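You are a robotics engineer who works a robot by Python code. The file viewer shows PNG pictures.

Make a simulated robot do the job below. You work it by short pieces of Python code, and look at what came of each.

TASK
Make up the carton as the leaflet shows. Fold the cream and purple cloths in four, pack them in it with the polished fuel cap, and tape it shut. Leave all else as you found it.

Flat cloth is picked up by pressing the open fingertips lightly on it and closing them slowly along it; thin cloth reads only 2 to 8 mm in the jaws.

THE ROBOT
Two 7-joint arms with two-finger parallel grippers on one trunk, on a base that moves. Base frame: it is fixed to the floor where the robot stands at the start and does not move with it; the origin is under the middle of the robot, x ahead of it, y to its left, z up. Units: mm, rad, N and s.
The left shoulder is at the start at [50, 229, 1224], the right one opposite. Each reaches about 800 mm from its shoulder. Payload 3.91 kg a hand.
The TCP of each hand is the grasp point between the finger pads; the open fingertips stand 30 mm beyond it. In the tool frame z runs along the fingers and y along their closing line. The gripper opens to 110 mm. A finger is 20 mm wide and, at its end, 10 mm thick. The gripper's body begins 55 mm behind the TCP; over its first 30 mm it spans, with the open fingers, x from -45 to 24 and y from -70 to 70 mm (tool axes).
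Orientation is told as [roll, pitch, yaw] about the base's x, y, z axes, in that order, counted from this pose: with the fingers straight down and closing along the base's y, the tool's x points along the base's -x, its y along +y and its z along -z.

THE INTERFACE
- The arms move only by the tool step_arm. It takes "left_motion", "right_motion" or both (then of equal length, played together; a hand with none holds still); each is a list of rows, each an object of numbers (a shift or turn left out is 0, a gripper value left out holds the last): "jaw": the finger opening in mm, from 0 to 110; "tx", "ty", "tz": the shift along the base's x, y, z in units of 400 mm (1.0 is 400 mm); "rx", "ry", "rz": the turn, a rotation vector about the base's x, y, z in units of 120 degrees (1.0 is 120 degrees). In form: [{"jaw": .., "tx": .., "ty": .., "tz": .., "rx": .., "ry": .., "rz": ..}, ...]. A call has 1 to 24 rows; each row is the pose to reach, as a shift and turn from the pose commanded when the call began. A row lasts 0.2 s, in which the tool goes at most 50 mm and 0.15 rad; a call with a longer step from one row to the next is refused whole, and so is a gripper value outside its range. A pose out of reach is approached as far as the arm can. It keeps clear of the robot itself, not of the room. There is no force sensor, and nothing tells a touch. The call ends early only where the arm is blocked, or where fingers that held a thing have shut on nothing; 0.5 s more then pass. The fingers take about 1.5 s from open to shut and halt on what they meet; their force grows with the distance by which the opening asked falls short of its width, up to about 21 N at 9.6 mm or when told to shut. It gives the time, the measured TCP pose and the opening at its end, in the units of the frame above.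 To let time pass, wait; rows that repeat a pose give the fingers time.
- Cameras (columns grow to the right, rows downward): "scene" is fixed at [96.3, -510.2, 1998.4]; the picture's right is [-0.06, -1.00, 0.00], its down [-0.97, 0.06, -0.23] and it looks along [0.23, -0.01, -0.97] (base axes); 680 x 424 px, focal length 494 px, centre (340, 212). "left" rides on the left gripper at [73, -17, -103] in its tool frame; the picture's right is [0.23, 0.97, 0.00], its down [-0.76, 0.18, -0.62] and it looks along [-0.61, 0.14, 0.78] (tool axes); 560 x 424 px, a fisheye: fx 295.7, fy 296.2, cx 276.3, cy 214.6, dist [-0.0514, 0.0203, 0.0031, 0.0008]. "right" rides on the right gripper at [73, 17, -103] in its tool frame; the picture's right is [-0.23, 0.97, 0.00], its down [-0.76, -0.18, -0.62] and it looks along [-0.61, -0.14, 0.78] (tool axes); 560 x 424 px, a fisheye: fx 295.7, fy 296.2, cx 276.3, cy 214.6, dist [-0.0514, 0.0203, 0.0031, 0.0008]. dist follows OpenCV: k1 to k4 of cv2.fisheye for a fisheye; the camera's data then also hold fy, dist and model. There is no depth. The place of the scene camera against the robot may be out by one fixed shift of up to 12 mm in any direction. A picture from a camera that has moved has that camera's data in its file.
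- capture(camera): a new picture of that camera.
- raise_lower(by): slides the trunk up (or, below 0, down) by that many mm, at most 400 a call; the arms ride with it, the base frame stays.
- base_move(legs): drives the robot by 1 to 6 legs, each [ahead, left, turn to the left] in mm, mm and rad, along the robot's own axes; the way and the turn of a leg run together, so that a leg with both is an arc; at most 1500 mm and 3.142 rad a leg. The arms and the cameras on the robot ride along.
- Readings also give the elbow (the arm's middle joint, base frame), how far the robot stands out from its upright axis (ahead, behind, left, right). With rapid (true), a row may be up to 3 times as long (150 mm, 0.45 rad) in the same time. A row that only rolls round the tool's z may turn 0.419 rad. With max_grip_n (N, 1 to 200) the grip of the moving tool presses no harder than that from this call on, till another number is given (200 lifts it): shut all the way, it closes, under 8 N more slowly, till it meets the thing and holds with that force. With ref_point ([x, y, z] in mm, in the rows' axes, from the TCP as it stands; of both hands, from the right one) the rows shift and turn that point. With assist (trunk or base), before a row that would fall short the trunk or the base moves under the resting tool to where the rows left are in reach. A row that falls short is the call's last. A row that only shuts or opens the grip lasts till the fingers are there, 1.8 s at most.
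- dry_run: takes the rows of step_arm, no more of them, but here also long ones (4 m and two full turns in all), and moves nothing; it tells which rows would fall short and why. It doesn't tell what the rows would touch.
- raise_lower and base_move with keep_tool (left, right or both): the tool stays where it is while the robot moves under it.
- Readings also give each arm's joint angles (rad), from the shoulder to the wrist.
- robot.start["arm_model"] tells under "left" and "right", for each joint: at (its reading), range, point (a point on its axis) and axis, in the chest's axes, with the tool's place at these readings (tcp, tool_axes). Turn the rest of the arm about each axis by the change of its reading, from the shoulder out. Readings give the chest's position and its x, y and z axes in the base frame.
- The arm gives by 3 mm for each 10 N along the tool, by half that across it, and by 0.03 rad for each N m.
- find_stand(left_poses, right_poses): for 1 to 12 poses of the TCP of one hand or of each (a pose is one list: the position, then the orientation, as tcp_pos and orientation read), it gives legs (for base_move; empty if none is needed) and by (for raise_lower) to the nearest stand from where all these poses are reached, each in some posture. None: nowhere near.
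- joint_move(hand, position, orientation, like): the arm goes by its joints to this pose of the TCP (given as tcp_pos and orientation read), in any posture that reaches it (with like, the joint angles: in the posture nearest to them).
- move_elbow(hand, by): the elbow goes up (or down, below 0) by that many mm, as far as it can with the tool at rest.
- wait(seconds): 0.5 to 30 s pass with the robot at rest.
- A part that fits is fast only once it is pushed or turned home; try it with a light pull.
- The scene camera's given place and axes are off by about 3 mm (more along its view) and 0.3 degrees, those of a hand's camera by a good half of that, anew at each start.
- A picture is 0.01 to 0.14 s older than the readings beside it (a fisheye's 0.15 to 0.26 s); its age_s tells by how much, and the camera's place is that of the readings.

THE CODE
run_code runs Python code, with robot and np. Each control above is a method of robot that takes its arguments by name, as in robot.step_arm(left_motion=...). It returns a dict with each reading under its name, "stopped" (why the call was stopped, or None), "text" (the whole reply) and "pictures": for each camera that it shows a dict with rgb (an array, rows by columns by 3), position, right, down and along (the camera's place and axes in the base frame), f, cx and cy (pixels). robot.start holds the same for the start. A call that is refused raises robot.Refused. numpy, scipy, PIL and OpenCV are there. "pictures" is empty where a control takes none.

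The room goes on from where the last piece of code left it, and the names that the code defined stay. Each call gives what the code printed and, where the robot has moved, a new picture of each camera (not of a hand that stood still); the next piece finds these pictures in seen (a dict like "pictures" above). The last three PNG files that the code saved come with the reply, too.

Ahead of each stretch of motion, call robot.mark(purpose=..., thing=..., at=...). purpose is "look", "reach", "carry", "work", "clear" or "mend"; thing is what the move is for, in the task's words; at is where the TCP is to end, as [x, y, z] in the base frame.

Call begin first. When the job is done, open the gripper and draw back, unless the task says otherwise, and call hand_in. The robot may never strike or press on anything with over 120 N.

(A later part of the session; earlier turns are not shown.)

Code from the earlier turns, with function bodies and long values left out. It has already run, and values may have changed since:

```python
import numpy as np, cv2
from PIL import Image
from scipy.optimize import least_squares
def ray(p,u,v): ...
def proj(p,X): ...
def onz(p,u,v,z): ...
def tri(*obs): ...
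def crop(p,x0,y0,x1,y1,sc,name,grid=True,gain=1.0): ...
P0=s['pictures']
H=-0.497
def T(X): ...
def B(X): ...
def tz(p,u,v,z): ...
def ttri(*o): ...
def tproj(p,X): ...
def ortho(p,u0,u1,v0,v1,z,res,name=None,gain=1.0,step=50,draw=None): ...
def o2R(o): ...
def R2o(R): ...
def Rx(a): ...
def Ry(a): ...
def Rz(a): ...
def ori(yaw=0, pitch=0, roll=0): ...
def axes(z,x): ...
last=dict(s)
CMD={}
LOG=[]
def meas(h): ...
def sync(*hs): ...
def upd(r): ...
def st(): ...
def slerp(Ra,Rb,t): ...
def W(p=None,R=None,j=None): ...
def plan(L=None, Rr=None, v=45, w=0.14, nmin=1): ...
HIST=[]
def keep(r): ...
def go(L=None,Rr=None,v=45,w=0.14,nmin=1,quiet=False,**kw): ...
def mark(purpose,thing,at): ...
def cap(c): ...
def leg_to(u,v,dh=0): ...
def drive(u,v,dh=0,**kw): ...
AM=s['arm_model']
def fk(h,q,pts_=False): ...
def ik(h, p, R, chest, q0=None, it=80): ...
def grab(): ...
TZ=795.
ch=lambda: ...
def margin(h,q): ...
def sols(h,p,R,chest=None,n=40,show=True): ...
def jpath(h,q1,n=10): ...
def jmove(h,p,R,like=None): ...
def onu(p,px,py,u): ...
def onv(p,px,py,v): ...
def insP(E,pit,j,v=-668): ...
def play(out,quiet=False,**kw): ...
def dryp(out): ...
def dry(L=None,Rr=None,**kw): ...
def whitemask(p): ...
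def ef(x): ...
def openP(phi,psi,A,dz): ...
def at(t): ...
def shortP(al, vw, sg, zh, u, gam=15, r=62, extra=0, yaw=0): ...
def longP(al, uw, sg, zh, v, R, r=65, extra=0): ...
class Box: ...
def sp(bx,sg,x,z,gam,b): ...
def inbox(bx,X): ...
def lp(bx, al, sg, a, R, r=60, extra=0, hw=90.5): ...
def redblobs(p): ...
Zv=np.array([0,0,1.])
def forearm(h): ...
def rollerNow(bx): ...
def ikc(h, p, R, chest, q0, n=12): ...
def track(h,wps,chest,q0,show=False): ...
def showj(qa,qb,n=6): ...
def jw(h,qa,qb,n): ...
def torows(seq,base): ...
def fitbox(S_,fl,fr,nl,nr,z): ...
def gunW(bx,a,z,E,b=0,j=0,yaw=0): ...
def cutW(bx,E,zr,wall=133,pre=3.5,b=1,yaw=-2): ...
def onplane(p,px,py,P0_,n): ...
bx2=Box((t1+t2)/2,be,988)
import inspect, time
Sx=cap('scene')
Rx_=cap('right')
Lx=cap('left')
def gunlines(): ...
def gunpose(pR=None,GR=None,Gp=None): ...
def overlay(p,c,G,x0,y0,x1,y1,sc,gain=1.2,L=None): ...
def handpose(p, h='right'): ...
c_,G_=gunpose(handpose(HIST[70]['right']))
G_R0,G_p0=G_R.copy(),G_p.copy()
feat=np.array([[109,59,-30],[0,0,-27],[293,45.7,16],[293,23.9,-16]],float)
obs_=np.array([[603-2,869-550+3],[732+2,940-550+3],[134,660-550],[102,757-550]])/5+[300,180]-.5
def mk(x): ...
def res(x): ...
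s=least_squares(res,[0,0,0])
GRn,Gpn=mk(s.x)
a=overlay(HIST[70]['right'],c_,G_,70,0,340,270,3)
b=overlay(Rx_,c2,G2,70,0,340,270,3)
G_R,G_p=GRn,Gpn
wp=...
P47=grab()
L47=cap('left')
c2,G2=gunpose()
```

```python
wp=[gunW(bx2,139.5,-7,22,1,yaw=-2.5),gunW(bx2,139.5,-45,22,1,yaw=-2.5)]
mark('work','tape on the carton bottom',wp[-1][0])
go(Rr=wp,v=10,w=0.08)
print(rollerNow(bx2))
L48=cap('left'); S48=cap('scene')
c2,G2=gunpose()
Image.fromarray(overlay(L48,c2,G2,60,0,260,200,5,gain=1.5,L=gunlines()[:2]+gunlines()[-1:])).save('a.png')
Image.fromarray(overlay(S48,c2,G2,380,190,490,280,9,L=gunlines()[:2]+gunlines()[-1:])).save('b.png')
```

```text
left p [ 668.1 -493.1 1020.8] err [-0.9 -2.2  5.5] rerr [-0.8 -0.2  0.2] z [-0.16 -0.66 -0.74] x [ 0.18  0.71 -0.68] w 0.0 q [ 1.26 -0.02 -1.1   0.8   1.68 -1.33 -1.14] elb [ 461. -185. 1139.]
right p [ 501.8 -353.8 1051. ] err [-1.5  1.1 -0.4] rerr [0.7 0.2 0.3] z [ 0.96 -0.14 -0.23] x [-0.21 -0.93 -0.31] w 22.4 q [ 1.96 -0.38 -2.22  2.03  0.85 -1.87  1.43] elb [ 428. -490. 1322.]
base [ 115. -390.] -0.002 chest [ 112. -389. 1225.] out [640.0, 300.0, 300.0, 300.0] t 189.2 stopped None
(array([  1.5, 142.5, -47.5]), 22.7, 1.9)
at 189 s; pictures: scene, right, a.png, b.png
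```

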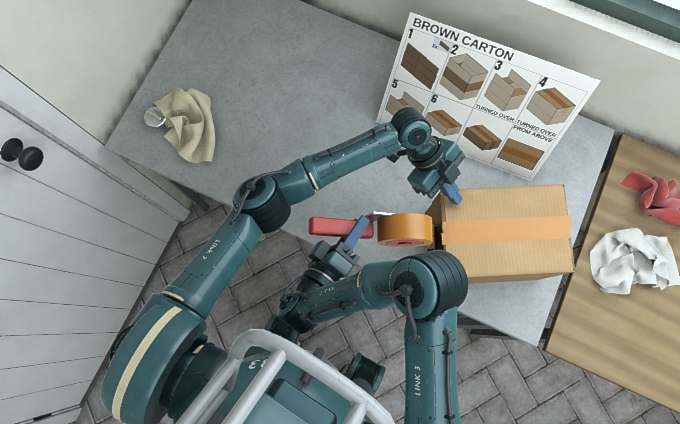

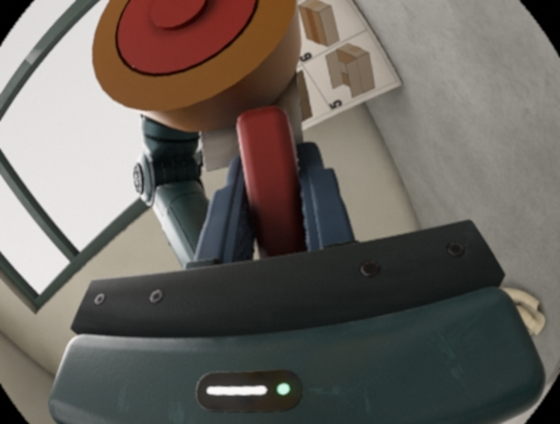

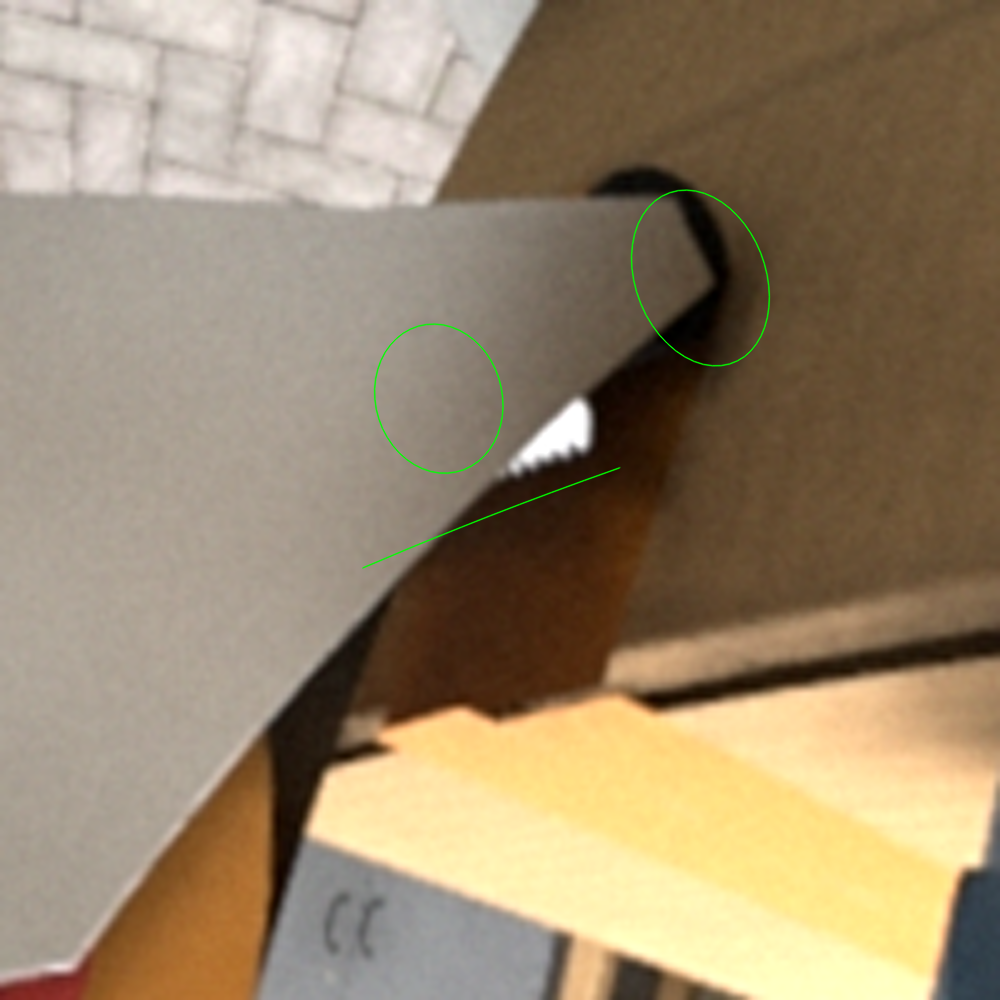

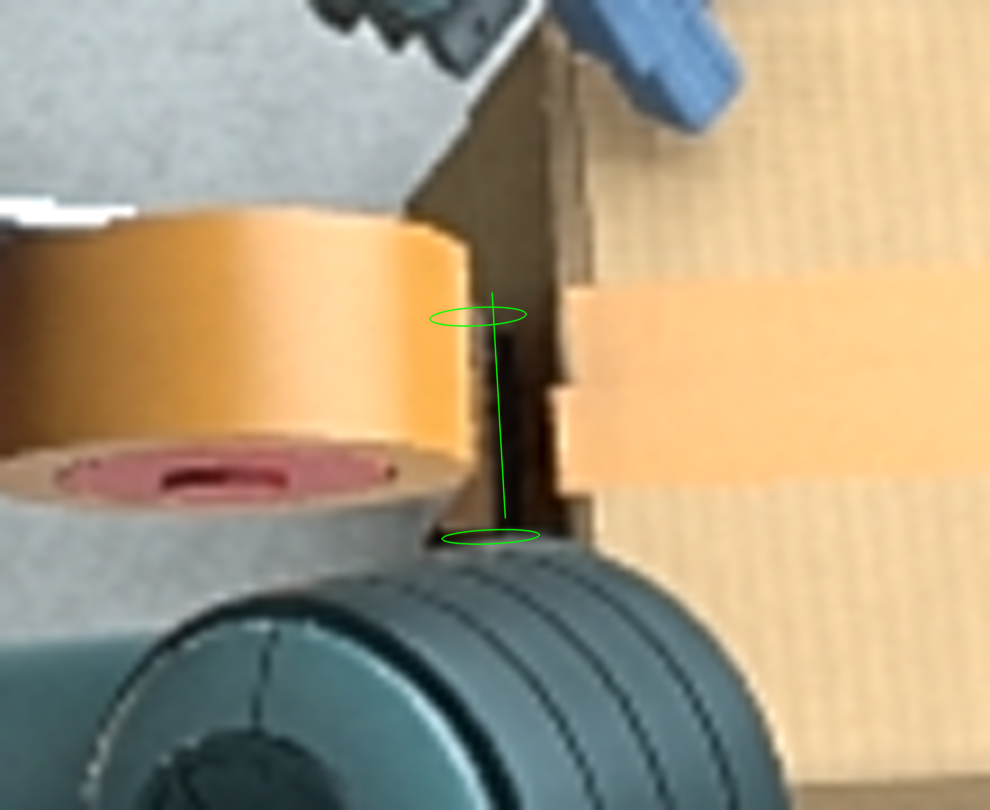

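```python
wp=[gunW(bx2,139.5,-60,22,1,yaw=-2.5)]+[cutW(bx2,E,-60,wall=132,pre=pr_,b=1,yaw=-2.5) for E,pr_ in((32,3.5),(42,3),(50,2.5),(58,2.5))]
print(dry(Rr=wp))
mark('work','tape on the carton bottom',wp[-1][0])
go(Rr=wp,v=14,w=0.09)
print(rollerNow(bx2))
L49=cap('left')
wp=[gunW(bx2,172,-56,50,1,yaw=-2.5)]
mark('clear','tape gun',wp[-1][0])
go(Rr=wp,v=14,w=0.09)
L50=cap('left')
crop(L49,60,0,260,200,4,'a.png',gain=1.5); crop(L50,60,0,260,200,4,'b.png',gain=1.5)
```

```text
every row is in reach
every row is in reach
left p [ 668.9 -493.2 1021.2] err [-0.2 -2.2  5.9] rerr [-1.  -0.4 -0.1] z [-0.16 -0.66 -0.73] x [ 0.18  0.71 -0.68] w 0.0 q [ 1.26 -0.02 -1.09  0.79  1.68 -1.33 -1.16] elb [ 461. -185. 1140.]
right p [ 540.2 -436.6 1121.1] err [-2.3  1.3  2.4] rerr [0.2 0.  0.5] z [ 0.86  0.07 -0.5 ] x [-0.35 -0.64 -0.69] w 22.4 q [ 2.07  0.35 -2.03  2.35  0.72 -1.46  1.44] elb [ 427. -710. 1360.]
base [ 115. -390.] -0.002 chest [ 112. -389. 1225.] out [640.0, 300.0, 300.0, 390.0] t 192.3 stopped None
(array([  0.5, 147.8, -57.9]), 58.2, 1.0)
left p [ 669.1 -492.6 1021. ] err [ 0.1 -1.6  5.7] rerr [-0.8 -0.2 -0.2] z [-0.16 -0.66 -0.74] x [ 0.18  0.71 -0.68] w 0.0 q [ 1.26 -0.02 -1.09  0.78  1.69 -1.34 -1.16] elb [ 461. -185. 1140.]
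right p [ 518.8 -391.3 1110.4] err [ 0.1 -0.7  0.4] rerr [-0.   0.3  0. ] z [ 0.89  0.   -0.46] x [-0.31 -0.72 -0.62] w 22.4 q [ 2.04  0.09 -2.    2.26  0.8  -1.64  1.48] elb [ 443. -628. 1359.]
base [ 115. -390.] -0.002 chest [ 113. -390. 1224.] out [640.0, 300.0, 300.0, 310.0] t 193.5 stopped None
at 193 s; pictures: scene, right, a.png, b.png
```

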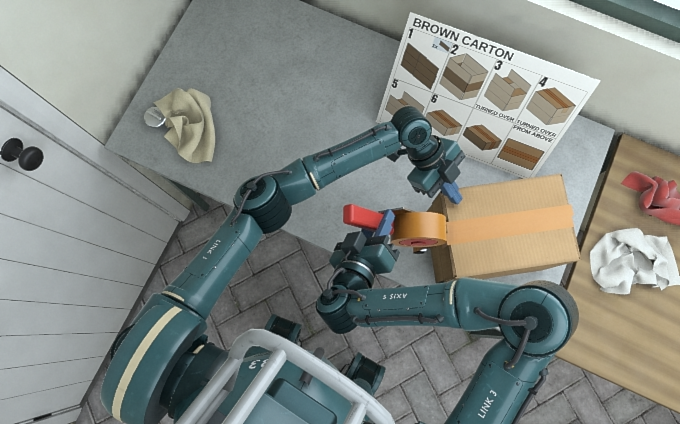

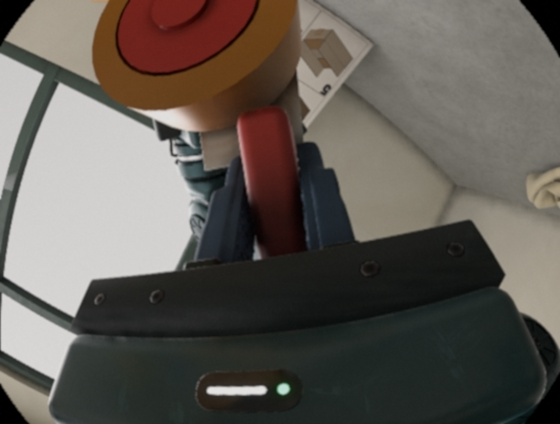

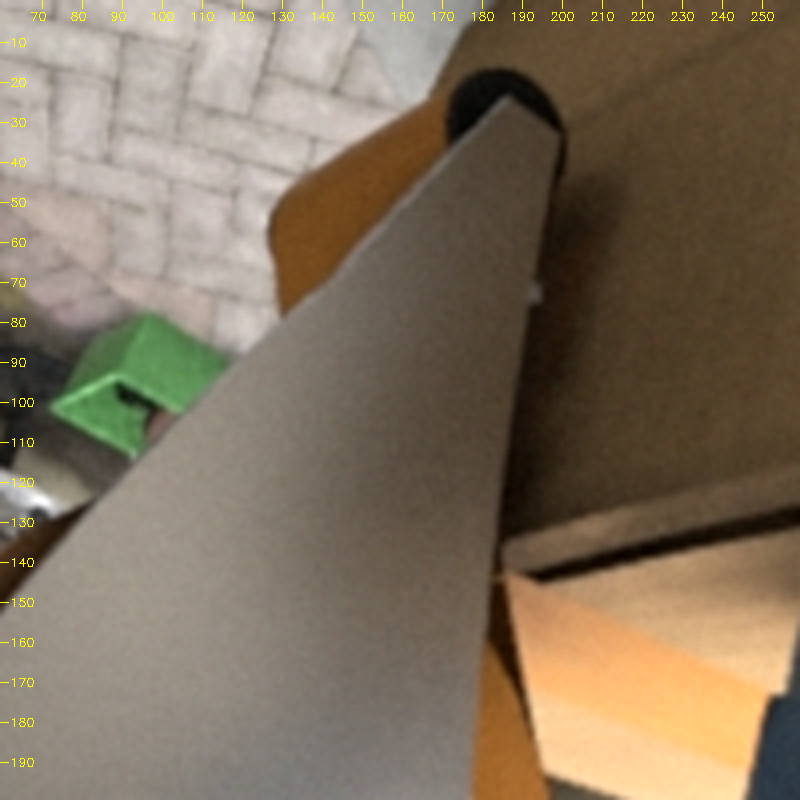

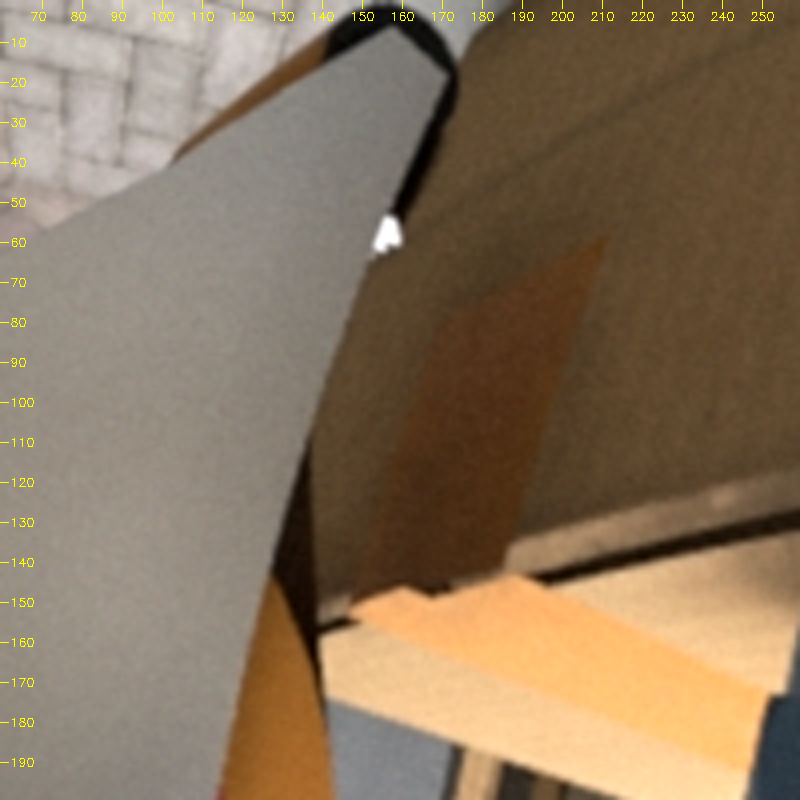

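```python
P50=grab()
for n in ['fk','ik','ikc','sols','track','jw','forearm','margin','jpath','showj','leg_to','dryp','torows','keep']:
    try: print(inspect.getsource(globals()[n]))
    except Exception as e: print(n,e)
for h in('left','right'):
    print(h,[ (np.round(j['range'],2).tolist(),np.round(j['point']).tolist()) for j in AM[h]['joints']] if 'joints' in AM[h] else AM[h])
prev=None
for r in LOG:
    if 'robot x, y, heading' in r:
        x=r['robot x, y, heading']; b=(tuple(T([x[0],x[1],0])[:2].round(-1)),round(x[2]-H,1),round(r['chest position'][2],-1))
        if b!=prev: print(r['time_s'],b); prev=b
print(last['text'])
```

```text
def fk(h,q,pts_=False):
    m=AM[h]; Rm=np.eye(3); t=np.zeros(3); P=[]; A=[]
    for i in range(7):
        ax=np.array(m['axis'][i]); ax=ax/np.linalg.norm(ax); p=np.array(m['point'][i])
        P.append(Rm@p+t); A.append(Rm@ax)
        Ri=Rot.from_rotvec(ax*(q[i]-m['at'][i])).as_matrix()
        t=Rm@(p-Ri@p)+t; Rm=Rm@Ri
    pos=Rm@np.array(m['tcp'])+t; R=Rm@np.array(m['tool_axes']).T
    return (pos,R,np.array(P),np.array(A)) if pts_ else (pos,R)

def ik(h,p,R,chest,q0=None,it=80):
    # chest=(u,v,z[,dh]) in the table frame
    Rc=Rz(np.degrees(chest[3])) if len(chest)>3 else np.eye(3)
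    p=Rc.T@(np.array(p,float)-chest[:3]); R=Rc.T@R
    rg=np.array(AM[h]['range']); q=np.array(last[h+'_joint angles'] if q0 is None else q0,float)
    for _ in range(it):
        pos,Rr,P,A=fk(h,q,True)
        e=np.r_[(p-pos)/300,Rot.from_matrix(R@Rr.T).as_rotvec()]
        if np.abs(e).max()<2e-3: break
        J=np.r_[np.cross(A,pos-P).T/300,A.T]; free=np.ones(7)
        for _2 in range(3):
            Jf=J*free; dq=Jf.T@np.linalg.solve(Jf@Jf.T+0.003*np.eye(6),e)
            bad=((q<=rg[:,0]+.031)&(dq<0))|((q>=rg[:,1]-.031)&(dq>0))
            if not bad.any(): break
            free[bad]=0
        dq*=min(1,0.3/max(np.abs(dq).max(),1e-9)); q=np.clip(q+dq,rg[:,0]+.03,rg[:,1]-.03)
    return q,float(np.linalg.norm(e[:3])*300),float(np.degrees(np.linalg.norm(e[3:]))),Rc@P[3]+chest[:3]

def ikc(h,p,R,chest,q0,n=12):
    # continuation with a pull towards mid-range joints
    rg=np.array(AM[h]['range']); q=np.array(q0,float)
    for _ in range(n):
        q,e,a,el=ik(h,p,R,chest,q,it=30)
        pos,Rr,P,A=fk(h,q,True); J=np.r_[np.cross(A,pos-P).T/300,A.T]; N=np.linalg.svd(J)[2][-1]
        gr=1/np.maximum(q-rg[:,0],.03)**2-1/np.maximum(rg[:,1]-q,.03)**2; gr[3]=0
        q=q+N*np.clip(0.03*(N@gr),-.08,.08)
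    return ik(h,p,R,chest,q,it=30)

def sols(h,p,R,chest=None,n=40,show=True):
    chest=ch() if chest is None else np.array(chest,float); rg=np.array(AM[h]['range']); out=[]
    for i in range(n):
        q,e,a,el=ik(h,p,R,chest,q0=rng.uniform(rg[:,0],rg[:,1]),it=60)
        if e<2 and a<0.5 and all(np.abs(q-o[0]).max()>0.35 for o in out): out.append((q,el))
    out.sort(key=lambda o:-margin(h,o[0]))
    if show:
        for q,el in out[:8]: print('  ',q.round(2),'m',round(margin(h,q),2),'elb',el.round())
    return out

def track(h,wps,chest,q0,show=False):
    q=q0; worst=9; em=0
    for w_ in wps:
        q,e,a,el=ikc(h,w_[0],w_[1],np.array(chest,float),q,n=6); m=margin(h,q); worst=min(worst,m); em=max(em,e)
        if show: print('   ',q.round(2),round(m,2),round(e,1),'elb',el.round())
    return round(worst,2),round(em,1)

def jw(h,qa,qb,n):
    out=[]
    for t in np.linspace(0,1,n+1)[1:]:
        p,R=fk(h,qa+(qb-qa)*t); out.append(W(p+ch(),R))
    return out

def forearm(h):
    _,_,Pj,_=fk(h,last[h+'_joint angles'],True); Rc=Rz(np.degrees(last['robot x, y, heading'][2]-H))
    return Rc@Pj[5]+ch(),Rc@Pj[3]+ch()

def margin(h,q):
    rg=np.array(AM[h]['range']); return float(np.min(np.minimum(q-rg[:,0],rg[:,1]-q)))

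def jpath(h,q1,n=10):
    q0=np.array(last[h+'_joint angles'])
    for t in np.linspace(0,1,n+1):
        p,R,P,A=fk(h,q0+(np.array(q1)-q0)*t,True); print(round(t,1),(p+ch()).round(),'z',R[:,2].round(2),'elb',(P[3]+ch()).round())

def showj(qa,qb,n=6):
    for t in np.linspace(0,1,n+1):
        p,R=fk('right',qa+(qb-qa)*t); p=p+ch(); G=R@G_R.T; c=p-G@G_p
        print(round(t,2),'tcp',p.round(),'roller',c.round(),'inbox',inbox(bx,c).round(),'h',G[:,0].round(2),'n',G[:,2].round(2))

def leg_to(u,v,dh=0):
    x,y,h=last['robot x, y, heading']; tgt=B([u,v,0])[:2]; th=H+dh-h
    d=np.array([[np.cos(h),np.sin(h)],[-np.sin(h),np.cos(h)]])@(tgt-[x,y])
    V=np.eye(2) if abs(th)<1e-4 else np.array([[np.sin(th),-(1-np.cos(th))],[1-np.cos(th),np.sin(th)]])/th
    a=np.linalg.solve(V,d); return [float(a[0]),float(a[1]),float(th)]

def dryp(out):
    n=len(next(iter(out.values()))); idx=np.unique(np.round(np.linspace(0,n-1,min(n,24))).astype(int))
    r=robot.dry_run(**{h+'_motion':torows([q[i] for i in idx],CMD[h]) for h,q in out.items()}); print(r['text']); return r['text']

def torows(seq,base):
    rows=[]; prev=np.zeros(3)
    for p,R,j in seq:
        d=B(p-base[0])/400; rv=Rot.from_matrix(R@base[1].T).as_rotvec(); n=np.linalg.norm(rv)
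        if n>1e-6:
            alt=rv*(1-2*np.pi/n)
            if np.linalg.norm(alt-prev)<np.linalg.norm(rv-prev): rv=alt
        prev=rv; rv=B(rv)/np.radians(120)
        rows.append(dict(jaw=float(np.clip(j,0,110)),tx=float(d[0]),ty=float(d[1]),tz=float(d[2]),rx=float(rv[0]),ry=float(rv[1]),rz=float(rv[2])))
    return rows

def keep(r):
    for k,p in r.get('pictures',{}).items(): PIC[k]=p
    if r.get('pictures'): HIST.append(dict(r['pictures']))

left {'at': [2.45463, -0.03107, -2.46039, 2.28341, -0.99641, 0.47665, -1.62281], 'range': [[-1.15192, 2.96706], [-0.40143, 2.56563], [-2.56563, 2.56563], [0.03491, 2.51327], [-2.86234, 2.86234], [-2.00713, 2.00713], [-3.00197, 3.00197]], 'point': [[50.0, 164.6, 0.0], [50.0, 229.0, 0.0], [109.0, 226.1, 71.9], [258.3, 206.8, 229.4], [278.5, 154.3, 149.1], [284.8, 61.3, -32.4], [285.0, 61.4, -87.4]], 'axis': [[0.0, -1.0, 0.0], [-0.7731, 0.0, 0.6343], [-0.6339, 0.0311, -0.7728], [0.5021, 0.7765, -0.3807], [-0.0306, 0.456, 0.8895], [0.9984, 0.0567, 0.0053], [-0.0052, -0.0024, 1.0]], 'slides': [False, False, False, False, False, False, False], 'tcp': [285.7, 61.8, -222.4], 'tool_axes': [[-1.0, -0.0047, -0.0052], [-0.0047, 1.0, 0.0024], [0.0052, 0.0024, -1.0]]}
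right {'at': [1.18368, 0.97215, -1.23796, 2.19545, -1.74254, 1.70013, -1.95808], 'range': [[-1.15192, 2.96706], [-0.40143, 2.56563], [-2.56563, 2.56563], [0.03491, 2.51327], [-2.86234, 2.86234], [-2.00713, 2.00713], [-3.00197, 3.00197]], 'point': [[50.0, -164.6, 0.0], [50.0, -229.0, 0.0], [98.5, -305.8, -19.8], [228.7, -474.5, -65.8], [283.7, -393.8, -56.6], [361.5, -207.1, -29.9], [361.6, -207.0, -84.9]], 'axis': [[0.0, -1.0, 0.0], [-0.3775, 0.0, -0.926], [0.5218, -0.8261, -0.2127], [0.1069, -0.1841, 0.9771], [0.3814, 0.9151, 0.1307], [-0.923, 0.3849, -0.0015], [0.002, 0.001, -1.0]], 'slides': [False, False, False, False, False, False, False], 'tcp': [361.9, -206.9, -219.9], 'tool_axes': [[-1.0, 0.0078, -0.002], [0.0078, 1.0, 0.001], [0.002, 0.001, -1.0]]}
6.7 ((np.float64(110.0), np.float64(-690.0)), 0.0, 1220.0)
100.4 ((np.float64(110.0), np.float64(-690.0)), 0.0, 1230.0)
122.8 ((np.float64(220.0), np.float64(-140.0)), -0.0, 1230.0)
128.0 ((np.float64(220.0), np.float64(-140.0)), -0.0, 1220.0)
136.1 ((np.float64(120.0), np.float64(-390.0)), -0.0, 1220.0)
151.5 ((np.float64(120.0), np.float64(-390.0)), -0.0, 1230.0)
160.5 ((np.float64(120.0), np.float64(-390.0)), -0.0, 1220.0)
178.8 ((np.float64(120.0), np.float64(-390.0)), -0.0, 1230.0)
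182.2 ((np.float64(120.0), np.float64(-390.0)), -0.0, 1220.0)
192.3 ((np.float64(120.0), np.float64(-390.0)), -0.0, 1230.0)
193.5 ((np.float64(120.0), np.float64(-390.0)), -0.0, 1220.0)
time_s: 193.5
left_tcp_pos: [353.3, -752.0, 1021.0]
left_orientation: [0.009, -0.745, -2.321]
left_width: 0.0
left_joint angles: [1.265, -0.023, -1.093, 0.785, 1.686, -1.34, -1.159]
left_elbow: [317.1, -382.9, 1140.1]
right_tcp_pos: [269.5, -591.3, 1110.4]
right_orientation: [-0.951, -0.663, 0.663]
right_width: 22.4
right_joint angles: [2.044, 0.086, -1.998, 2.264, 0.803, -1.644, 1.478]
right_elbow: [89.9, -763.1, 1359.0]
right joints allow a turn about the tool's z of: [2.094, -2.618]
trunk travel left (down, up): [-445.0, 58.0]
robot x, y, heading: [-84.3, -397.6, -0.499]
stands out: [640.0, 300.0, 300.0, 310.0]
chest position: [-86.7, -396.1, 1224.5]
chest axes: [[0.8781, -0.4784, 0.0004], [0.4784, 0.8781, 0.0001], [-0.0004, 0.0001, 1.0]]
at 193 s; pictures: none, as the robot has not moved
```

```python
crop(P50['scene'],420,160,600,300,6,'a.png')
def gunLie(tcp_uv,hdg,dz=0,j=0):
    # gun lying on its plate, handle direction at angle hdg (deg, from +u towards +v)
    h=np.array([np.cos(np.radians(hdg)),np.sin(np.radians(hdg)),0]); n=np.array([0,0,-1.]); G=np.stack([h,np.cross(n,h),n],1)
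    z=840+(G_p0[2]-G_p[2])+dz
    return W([tcp_uv[0],tcp_uv[1],z],G@G_R,j)
for base,hd in [((215,-110),0),((205,-130),0.2)]:
  for hdg in (180,205):
    w=gunLie((825,35),hdg); print(base,hd,hdg); sols('right',w[0],w[1],[base[0],base[1],1224,hd],n=25)
```

```text
(215, -110) 0 180
(215, -110) 0 205
(205, -130) 0.2 180
   [ 1.1  -0.31 -1.48  0.38 -2.6   0.94  1.24] m 0.09 elb [ 530. -181. 1095.]
   [ 1.18 -0.32 -1.87  0.37  0.91 -0.88 -1.83] m 0.08 elb [ 535. -178. 1109.]
   [ 1.03 -0.33 -1.14  0.37  0.23 -0.96 -1.99] m 0.07 elb [ 522. -179. 1084.]
   [ 1.24 -0.35 -2.21  0.37 -1.89  0.82  1.35] m 0.05 elb [ 536. -172. 1121.]
   [ 1.27 -0.37 -2.35  0.37  1.39 -0.8  -1.78] m 0.03 elb [ 536. -168. 1125.]
   [ 0.96 -0.37 -0.76  0.38 -0.12 -0.97 -2.08] m 0.03 elb [ 511. -174. 1074.]
(205, -130) 0.2 205
   [ 1.11 -0.07 -1.55  0.71 -2.42  0.78  0.87] m 0.33 elb [ 562. -248. 1088.]
   [ 1.19 -0.08 -1.77  0.71  0.89 -0.72 -2.19] m 0.32 elb [ 569. -244. 1107.]
   [ 0.95 -0.12 -1.11  0.71  0.41 -0.87 -2.47] m 0.29 elb [ 539. -242. 1054.]
   [ 0.93 -0.13 -1.04  0.71 -2.79  0.88  0.64] m 0.08 elb [ 534. -240. 1049.]
   [ 1.43 -0.23 -2.51  0.71  1.51 -0.46 -2.01] m 0.06 elb [ 571. -205. 1165.]
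   [ 1.43 -0.24 -2.53  0.71 -1.61  0.45  1.14] m 0.04 elb [ 571. -204. 1166.]
   [ 0.75 -0.37 -0.23  0.71 -0.24 -0.9  -2.9 ] m 0.03 elb [ 482. -189. 1027.]
at 193 s; pictures: a.png
```

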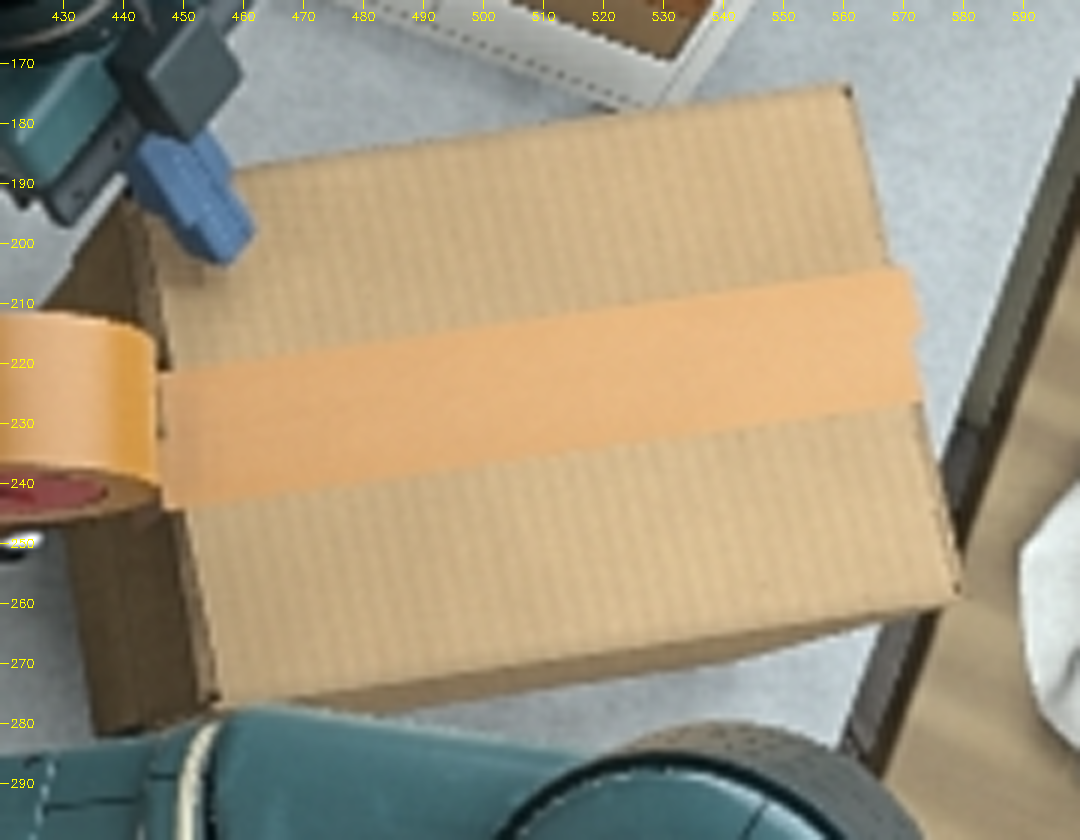

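```python
ctr,be=fitbox(P50['scene'],(444,190.5),(561,174),(455,276),(579,257.5),993)
bx3=Box(np.array([ctr[0],ctr[1],0]),be,988); print(bx3.c,bx3.p(0,0,0))
def flipW(h,C,beta,phi,tilt=0,pre=0,j=70,half=132.5):
    # C: point on the turning axis; phi 0 = camera down, +180 = camera up (camera passes on the robot's side if phi>0)
    s=1 if h=='left' else -1; Rb=Rz(beta); a=Rb@[0,1,0]; b=Rb@[1,0,0]
    x=-np.cos(np.radians(phi))*Zv-np.sin(np.radians(phi))*b; z=-s*a
    R=axes(z,x)@Ry(tilt)    # tilt>0: fingers lean towards the camera side
    tip=np.array(C,float)+s*a*(half-pre+8*abs(np.sin(np.radians(tilt))))
    return W(tip-30*R[:,2],R,j)
def flipseq(h,C0,b0,C1,b1,sg,t0=15,t1=-15,n=8,lift=60,pre=0):
    out=[]
    for t in np.linspace(0,1,n+1):
        s=t*t*(3-2*t); C=np.array(C0)*(1-s)+np.array(C1)*s+Zv*lift*np.sin(np.pi*t)**.7
        out.append(flipW(h,C,b0+(b1-b0)*s,sg*180*t,t0+(t1-t0)*t,pre))
    return out
C0=bx3.p(0,0,-70); C1=np.array([620,-650,875.])
for chest in [(190,-800,1224,.35),(190,-800,1130,.35),(200,-820,1150,.5),(170,-740,1150,.35)]:
  for sg in(1,-1):
    o=[]
    for h in('left','right'):
        sq=flipseq(h,C0,be,C1,20,sg); ss=sols(h,sq[0][0],sq[0][1],chest,n=14,show=False)
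        rs=[(track(h,sq,chest,q),q.round(2).tolist()) for q,el in ss[:5]]
        rs.sort(key=lambda r:(r[0][1]>3,-r[0][0])); o.append(rs[0] if rs else None)
    print(chest,sg,o)
```

```text
corners [[ 675.3 -483.4  993. ]
 [ 814.1 -695.5  993. ]
 [ 517.8 -571.7  993. ]
 [ 659.9 -787.8  993. ]] len 256.1 wid 180.1 beta 33.3 30.1
[ 666.789 -634.61     0.   ] [ 666.789 -634.61   988.   ]
(190, -800, 1224, 0.35) 1 [((0.65, 0.3), [0.34, 0.75, -0.56, 1.56, 2.1, -0.95, -1.46]), ((0.2, 0.6), [1.13, 0.44, -1.55, 0.5, 2.79, -1.61, -2.03])]
(190, -800, 1224, 0.35) -1 [((0.74, 0.3), [0.88, 0.98, -1.42, 1.56, -0.29, 0.68, 1.21]), ((0.33, 0.5), [0.96, 0.38, -0.81, 0.51, -1.01, 1.71, 1.25])]
(190, -800, 1130, 0.35) 1 [((0.67, 0.2), [0.29, 0.55, -0.15, 1.77, 1.75, -1.25, -1.06]), ((0.23, 0.6), [0.84, 0.28, -0.12, 0.89, 1.63, -1.92, -1.49])]
(190, -800, 1130, 0.35) -1 [((0.03, 148.3), [0.6, 0.98, -0.79, 1.77, 2.29, -0.79, -1.31]), ((0.54, 0.4), [1.41, 0.63, -1.84, 0.89, -0.11, 1.46, 1.22])]
(200, -820, 1150, 0.5) 1 [((0.66, 0.3), [0.41, 0.34, -0.18, 1.57, 1.64, -1.42, -1.16]), ((0.26, 0.6), [0.63, 0.34, 0.1, 1.12, 1.58, -1.93, -1.42])]
(200, -820, 1150, 0.5) -1 [((0.65, 0.2), [0.86, 0.85, -1.11, 1.57, -0.71, 0.85, 1.67]), ((0.48, 0.6), [0.69, 0.63, -0.42, 1.13, -1.08, 1.63, 1.64])]
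(170, -740, 1150, 0.35) 1 [((0.18, 0.7), [1.71, 0.81, -2.35, 1.79, -2.41, -0.54, -2.54]), ((0.15, 0.6), [0.96, 0.52, -0.6, 0.68, 2.05, -1.85, -1.71])]
(170, -740, 1150, 0.35) -1 [((0.65, 0.2), [1.05, 0.96, -1.46, 1.78, -0.46, 0.47, 1.54]), ((0.36, 0.3), [1.48, 0.58, -2.28, 0.68, 0.24, 1.66, 1.01])]
at 193 s; pictures: none, as the robot has not moved
```

```python
ortho(P50['scene'],450,1100,-1300,-450,TZ,1.0,'a.png')
best=[(i,k) for i,hh in enumerate(HIST) for k in hh if k!='scene']
# find stored hand pictures that show the purple cloth well
sc_=[]
for i,k in best:
    p=HIST[i][k]; q=tproj(p,np.array([625,-1380,810.])); d=np.linalg.norm(T(p['position'])-[625,-1380,810]); 
    if 20<q[0]<540 and 10<q[1]<230 and (np.array([625,-1380,810])-T(p['position']))@T(p['along'])>0: sc_.append((round(d),i,k,q.round().tolist()))
print(sorted(sc_)[:8])
ortho(P0['scene'],450,1100,-150,400,TZ,0.7,'b.png')
```

```text
[(985, 56, 'left', [148.0, 173.0]), (985, 59, 'left', [148.0, 173.0]), (986, 54, 'left', [149.0, 172.0]), (986, 62, 'left', [148.0, 172.0]), (1040, 90, 'left', [292.0, 195.0]), (1041, 72, 'left', [290.0, 197.0]), (1041, 75, 'left', [291.0, 197.0]), (1041, 78, 'left', [291.0, 197.0])]
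at 193 s; pictures: a.png, b.png
```

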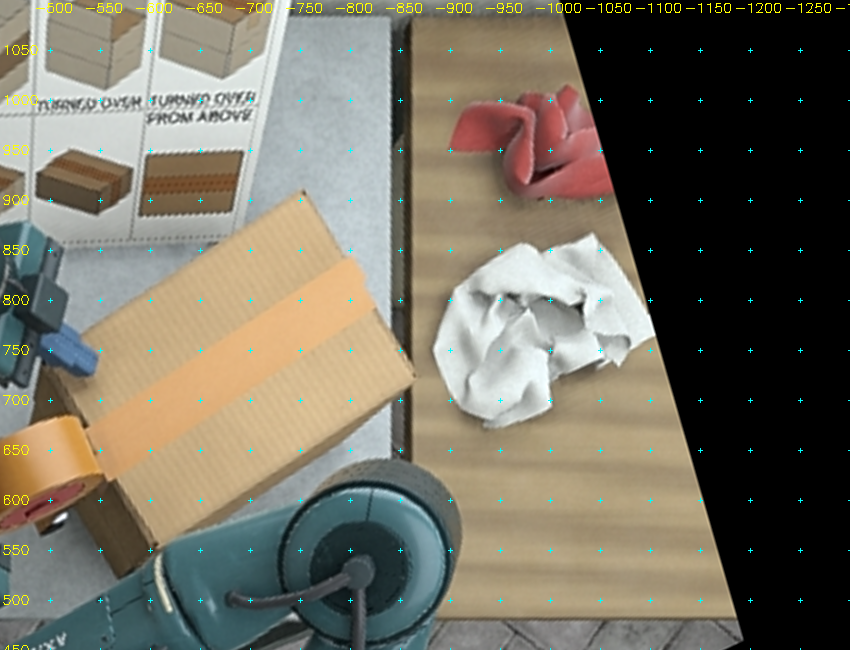

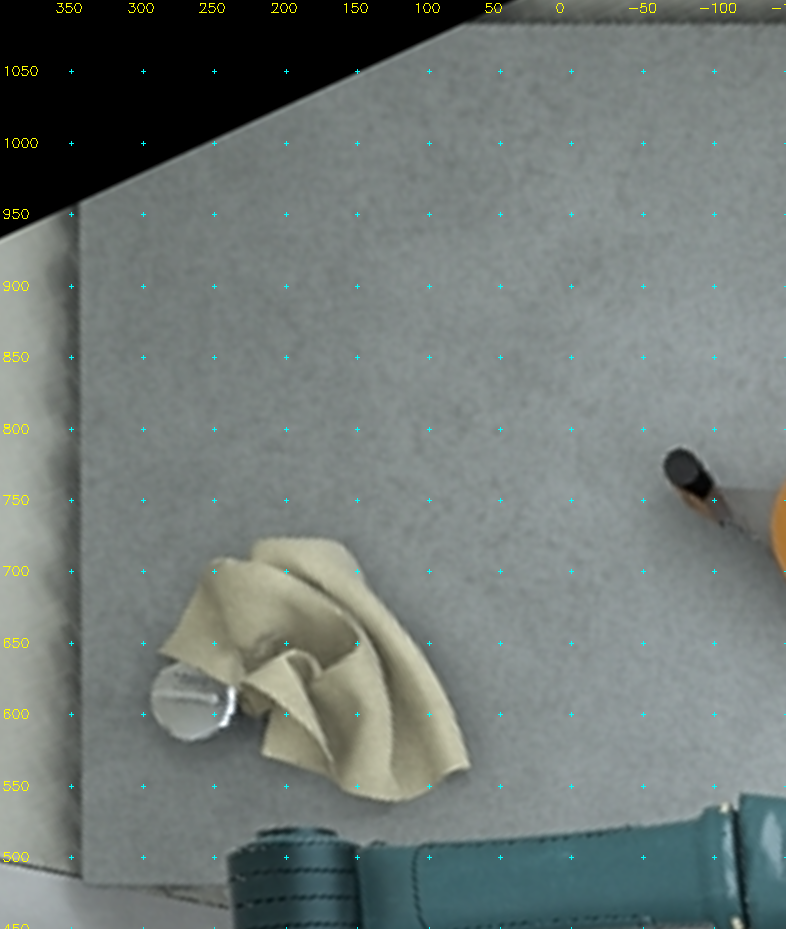

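```python
qR=np.array(last['right_joint angles']); qL=np.array(last['left_joint angles'])
for chest in [(170,-740,1180,.35),(190,-800,1180,.35),(150,-760,1180,.25)]:
  for hdg,uv in ((95,(562,-940)),(110,(545,-950)),(120,(530,-960))):
    w=gunLie(uv,hdg); q,e,a,el=ikc('right',w[0],w[1],np.array(chest),qR,n=25)
    c,G=gunpose((w[0],w[1]))
    print(chest,hdg,q.round(2),round(margin('right',q),2),round(e,1),el.round(),'roller',c.round(),'roll',(c+G@[109,59,0]).round())
```

```text
(170, -740, 1180, 0.35) 95 [ 1.45  0.9  -2.13  2.11  1.15 -1.7   0.03] 0.31 0.0 [  566. -1086.  1145.] roller [  545. -1145.   828.] roll [  594. -1032.   828.]
(170, -740, 1180, 0.35) 110 [ 1.4   0.96 -2.16  2.25  0.93 -1.73 -0.09] 0.26 0.0 [  555. -1103.  1137.] roller [  582. -1153.   828.] roll [  600. -1030.   828.]
(170, -740, 1180, 0.35) 120 [ 1.33  1.03 -2.16  2.36  0.73 -1.76 -0.2 ] 0.16 0.4 [  540. -1123.  1128.] roller [  601. -1153.   828.] roll [  598. -1029.   828.]
(190, -800, 1180, 0.35) 95 [ 1.49  0.66 -2.16  2.07  1.3  -1.67  0.2 ] 0.34 0.0 [  614. -1078.  1147.] roller [  545. -1145.   828.] roll [  594. -1032.   828.]
(190, -800, 1180, 0.35) 110 [ 1.47  0.67 -2.21  2.21  1.11 -1.71  0.12] 0.3 0.0 [  612. -1082.  1142.] roller [  582. -1153.   828.] roll [  600. -1030.   828.]
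(190, -800, 1180, 0.35) 120 [ 1.44  0.7  -2.26  2.32  0.96 -1.75  0.06] 0.2 0.3 [  608. -1091.  1134.] roller [  601. -1153.   828.] roll [  598. -1029.   828.]
(150, -760, 1180, 0.25) 95 [ 1.49  0.68 -2.13  1.93  1.24 -1.67 -0.04] 0.34 0.1 [  543. -1083.  1150.] roller [  545. -1145.   828.] roll [  594. -1032.   828.]
(150, -760, 1180, 0.25) 110 [ 1.47  0.74 -2.15  2.1   1.03 -1.69 -0.15] 0.32 0.1 [  534. -1102.  1144.] roller [  582. -1153.   828.] roll [  600. -1030.   828.]
(150, -760, 1180, 0.25) 120 [ 1.42  0.81 -2.16  2.22  0.86 -1.72 -0.25] 0.29 0.0 [  522. -1122.  1136.] roller [  601. -1153.   828.] roll [  598. -1029.   828.]
at 193 s; pictures: none, as the robot has not moved
```

```python
def rel(w,frm,to):
    # pose w as seen from stand frm=(u,v,dh), put into stand to
    Rr=Rz(np.degrees(to[2]-frm[2])); p=Rr@(w[0]-[frm[0],frm[1],0])+[to[0],to[1],0]
    return W(p,Rr@w[1],w[2])
def basenow():
    x=last['robot x, y, heading']; p=T([x[0],x[1],0]); return (p[0],p[1],x[2]-H)
GPTS=np.vstack([l[::4] if len(l)>10 else l for l in gunlines()]+[np.array([[0,-8,32],[170,0,32],[170,80,32],[100,100,32]])])
HPTS=np.array([[x,y,z] for x in(-45,24) for y in(-70,0,70) for z in(-55,-85)]+[[95,y,z] for y in(-35,35) for z in(-85,-125)]+[[55*np.cos(a),55*np.sin(a),z] for a in np.arange(0,6.2,.785) for z in(-130,-190,-235)])
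def boxdist(bx,X,zlo=-193,zhi=6,hb=92,ha=133):
    q=(X-bx.c)@bx.R-[0,0,bx.zh]; d=np.maximum(np.abs(q-[0,0,(zlo+zhi)/2])-[hb,ha,(zhi-zlo)/2],0); return np.linalg.norm(d,axis=-1).min()
ST=(190,-800,.35); B0=basenow()
park=gunLie((545,-950),110)
carry=rel(W(park[0]+[35,-25,228],park[1],0),ST,B0)
p,R=CMD['right']
wr=[W(p+[-45,10,55],slerp(R,carry[1],.12),0),W(p+[-80,-70,45],slerp(R,carry[1],.55),0),carry]
C0=bx3.p(0,0,-68)
l0=flipW('left',C0,30.5,0,15,pre=-70); l0=rel(W(l0[0]+[0,0,74+70],l0[1],70),ST,B0)
pl_,Rl_=CMD['left']
wl=[W(pl_+[5,45,55],Rl_,0),W((pl_+l0[0])/2+[25,30,60],slerp(Rl_,l0[1],.5),35),l0]
out=plan(wl,wr)
for (pL,RL_,_),(p_,R_,_) in zip(out['left'],out['right']):
    c,G=gunpose((p_,R_)); X=c+GPTS@G.T; XL=pL+HPTS@RL_.T; XR=np.vstack([X,p_+HPTS@R_.T])
    print(p_.round(),'gun-box',boxdist(bx3,X).round(),'L-R',np.linalg.norm(XL[:,None]-XR[None],axis=-1).min().round(),end=' | ')
print(); print(track('right',wr,[*ch(),0],qR,True),track('left',wl,[*ch(),0],qL,True))
dryp(out)
for t in np.linspace(0,1,8):
    s=np.array(B0)*(1-t)+np.array(ST)*t; w=rel(carry,B0,s); c,G=gunpose(w[:2]); w2=rel(l0,B0,s)
    print(boxdist(bx3,np.vstack([c+GPTS@G.T,w[0]+HPTS@w[1].T])).round(),boxdist(bx3,np.vstack([w2[0]+30*w2[1][:,2],w2[0]+HPTS@w2[1].T])).round(),end='; ')
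```

```text
[ 496. -386. 1137.] gun-box 49.0 L-R 36.0 | [ 474. -381. 1165.] gun-box 64.0 L-R 66.0 | [ 467. -397. 1163.] gun-box 52.0 L-R 77.0 | [ 460. -413. 1161.] gun-box 40.0 L-R 104.0 | [ 453. -429. 1159.] gun-box 48.0 L-R 123.0 | [ 446. -445. 1157.] gun-box 67.0 L-R 129.0 | [ 439. -461. 1155.] gun-box 93.0 L-R 151.0 | [ 436. -499. 1140.] gun-box 101.0 L-R 189.0 | [ 433. -537. 1125.] gun-box 96.0 L-R 237.0 | [ 430. -575. 1111.] gun-box 93.0 L-R 292.0 | [ 427. -612. 1096.] gun-box 95.0 L-R 323.0 | [ 424. -650. 1081.] gun-box 104.0 L-R 351.0 | [ 421. -688. 1066.] gun-box 99.0 L-R 385.0 | 
    [ 2.28  0.08 -1.82  2.27  1.23 -1.55  1.3 ] 0.24 0.5 elb [ 401. -625. 1424.]
    [ 2.3   0.31 -1.8   2.25  1.77 -1.53  0.58] 0.26 0.0 elb [ 389. -695. 1423.]
    [ 2.19  0.85 -2.27  2.39  1.59 -1.77 -0.19] 0.13 0.0 elb [ 346. -841. 1340.]
    [ 1.35  0.11 -1.13  0.91  1.79 -1.41 -1.1 ] 0.51 0.2 elb [ 467. -143. 1165.]
    [ 1.11  0.63 -0.89  1.42  1.97 -1.27 -1.02] 0.73 0.5 elb [ 401.    9. 1120.]
    [ 0.48  1.   -0.42  1.7   2.26 -1.13 -1.23] 0.6 0.4 elb [ 259.   95. 1077.]
(0.13, 0.5) (0.51, 0.5)
every row is in reach
99.0 297.0; 101.0 265.0; 105.0 233.0; 107.0 203.0; 110.0 175.0; 114.0 148.0; 118.0 123.0; 134.0 100.0;
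at 193 s; pictures: scene
```

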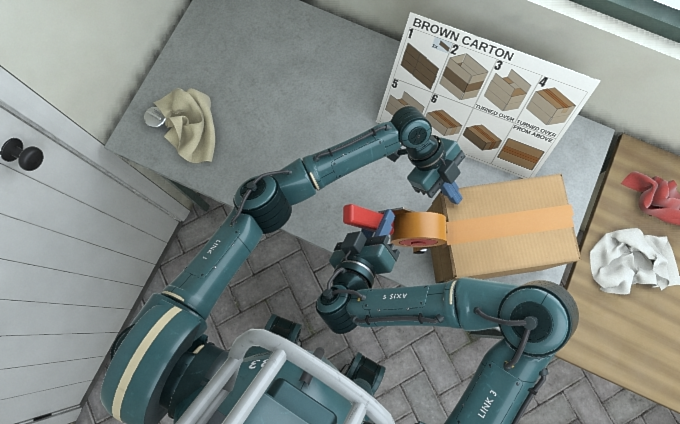

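```python
mark('carry','tape gun',carry[0])
ok=play(out)
if ok:
    mark('carry','tape gun',park[0]+[35,-25,228])
    drive(*ST)
```

```text
left p [ 577.9 -169.5 1072.6] err [-0.2 -0.4  0.8] rerr [-0.1  0.  -0.1] z [ 0.17 -0.95 -0.26] x [-0.05  0.25 -0.97] w 69.7 q [ 0.51  1.03 -0.48  1.71  2.31 -1.1  -1.26] elb [ 260.  101. 1088.]
right p [ 421.3 -688.6 1066. ] err [ 0.  -0.1 -0.1] rerr [ 0.1  0.1 -0. ] z [-0.   -0.59 -0.81] x [-0.   -0.81  0.59] w 21.8 q [ 2.08  0.9  -2.15  2.39  1.56 -1.86 -0.19] elb [ 347. -851. 1316.]
base [ 115. -390.] -0.002 chest [ 113. -389. 1225.] out [510.0, 300.0, 560.0, 530.0] t 196.7 stopped None
left p [ 547.1 -427.6 1072.5] err [0. 0. 0.] rerr [0. 0. 0.] z [ 0.49 -0.83 -0.26] x [-0.13  0.22 -0.97] w 69.7 q [ 0.51  1.03 -0.48  1.71  2.31 -1.1  -1.26] elb [ 155. -284. 1087.]
right p [ 581.3 -968.6 1065.6] err [0. 0. 0.] rerr [0. 0. 0.] z [ 0.2  -0.55 -0.81] x [ 0.28 -0.76  0.59] w 21.8 q [ 2.08  0.9  -2.15  2.39  1.55 -1.86 -0.19] elb [  568. -1146.  1316.]
base [ 188. -794.] 0.356 chest [ 188. -796. 1225.] out [510.0, 300.0, 560.0, 530.0] t 200.7 stopped None
at 201 s; pictures: scene, right, left
```

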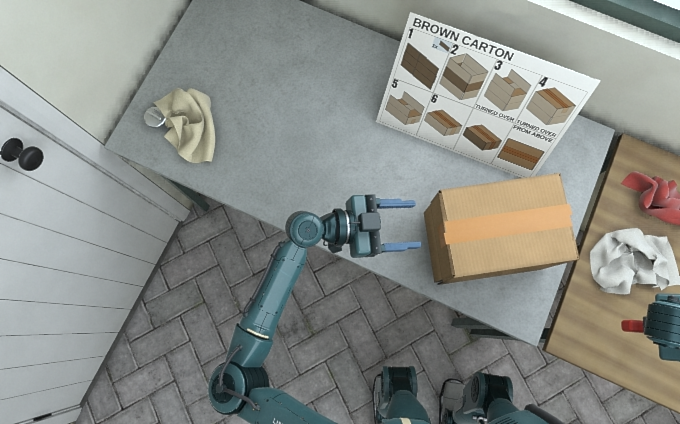

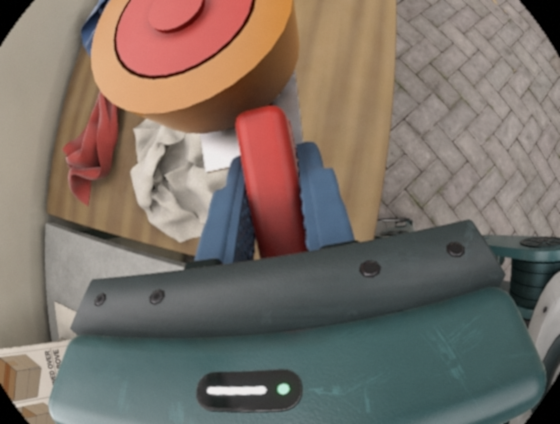

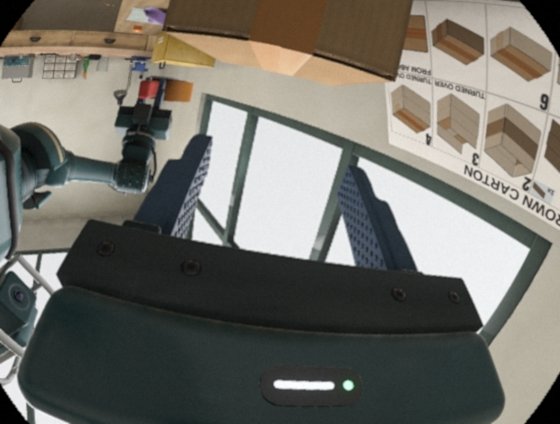

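```python
P51=grab()
mark('carry','tape gun',park[0])
r=robot.raise_lower(by=-74); upd(r); keep(r); sync()
wr=[W(park[0]+[4,-3,40],park[1],0),W(park[0]+[0,0,8],park[1],0),W(park[0]+[0,0,0.5],park[1],0)]
go(Rr=wr,v=[40,20,8])
```

```text
left p [ 547.  -427.6  998.2] err [ 0.4 -0.3 -0.5] rerr [0. 0. 0.] z [ 0.49 -0.83 -0.26] x [-0.13  0.22 -0.97] w 69.7 q [ 0.51  1.03 -0.49  1.71  2.32 -1.09 -1.26] elb [ 155. -283. 1014.]
right p [ 544.  -950.2  838.3] err [-1.  -0.2 -0.3] rerr [-0.  -0.  -0.1] z [ 0.2  -0.56 -0.81] x [ 0.27 -0.76  0.59] w 21.8 q [ 1.64  0.66 -2.31  2.28  1.21 -1.65  0.14] elb [  614. -1072.  1155.]
base [ 188. -794.] 0.356 chest [ 188. -795. 1151.] out [510.0, 300.0, 560.0, 480.0] t 204.5 stopped None
at 205 s; pictures: scene, right, left
```

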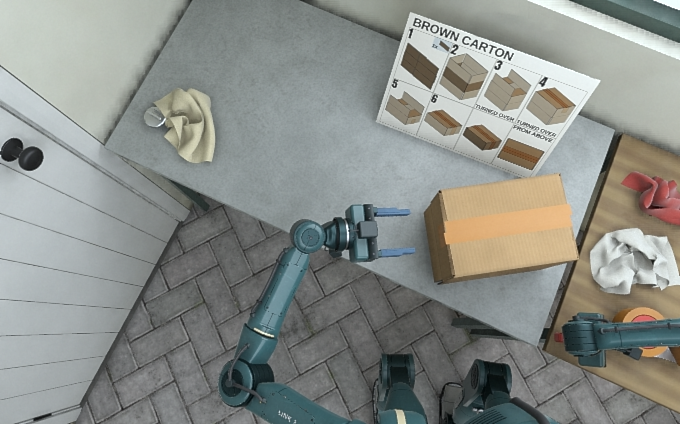

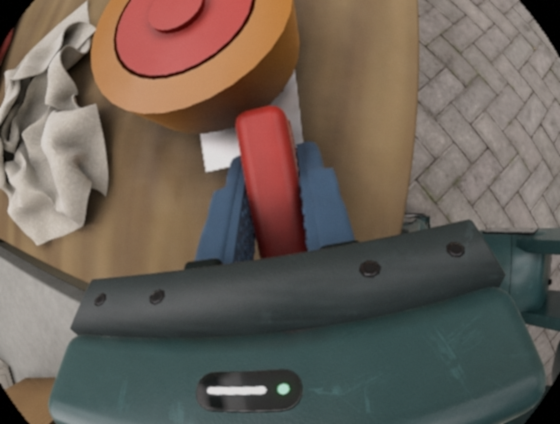

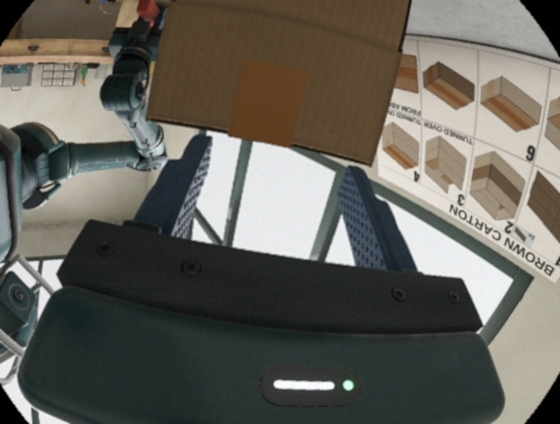

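```python
P52=grab(); PARK=meas('right'); PARK_G=(G_R.copy(),G_p.copy())
L_=P52['left']
for nm,a_,b_ in (('top near-left',(149,119),(453.5,276)),('top far-left',(373,164),(441.5,190))):
    X,e=ttri((L_,*a_),(P52['scene'],*b_)); print(nm,X.round(1),e,inbox(Box(bx3.c,30.1,988),X).round(1))
chest=np.r_[ch(),basenow()[2]]
C0=bx3.p(0,0,-68); C1=np.array([640,-640,869.5])
r0=flipW('right',C0,30.1,0,15,pre=-40); l0=flipW('left',C0,30.1,0,15,pre=-40)
p,R=CMD['right']
up=W(p-75*R[:,2]+[0,0,20],R,60)
qa=ikc('right',up[0],up[1],chest,np.array(last['right_joint angles']),n=3)[0]
r1=W(r0[0]+[0,0,50],r0[1],70)
qb=ik('right',r1[0],r1[1],chest,np.array([1.0,0.5,-1.0,0.89,2.3,-1.7,-1.7]))[0]
print(qa.round(2),qb.round(2))
Rc_=Rz(np.degrees(chest[3]))
mid=[]
for t in (.2,.4,.6,.8):
    pp,RR=fk('right',qa+(qb-qa)*t); pp=Rc_@pp+chest[:3]; RR=Rc_@RR; print(t,pp.round(),RR[:,2].round(2),RR[:,0].round(2)); mid.append(W(pp,RR,70))
```

```text
top near-left [ 516.6 -569.6  989.9] [0.5 0.5] [-97.4 131.6   1.9]
top far-left [ 676.2 -477.   989.7] [1.7 1.7] [ 87.2 131.6   1.7]
[ 1.88  0.52 -2.21  2.36  1.56 -1.67  0.19] [ 1.04  0.7  -0.89  0.95  2.38 -1.62 -1.58]
0.2 [ 547. -838.  917.] [-0.07 -0.43 -0.9 ] [ 0.43 -0.83  0.36]
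0.4 [ 575. -783.  932.] [-0.36 -0.18 -0.92] [ 0.48 -0.88 -0.01]
0.6 [ 624. -752.  955.] [-0.58  0.15 -0.8 ] [ 0.39 -0.81 -0.44]
0.8 [ 693. -759.  975.] [-0.64  0.52 -0.57] [ 0.23 -0.57 -0.79]
at 205 s; pictures: none, as the robot has not moved
```

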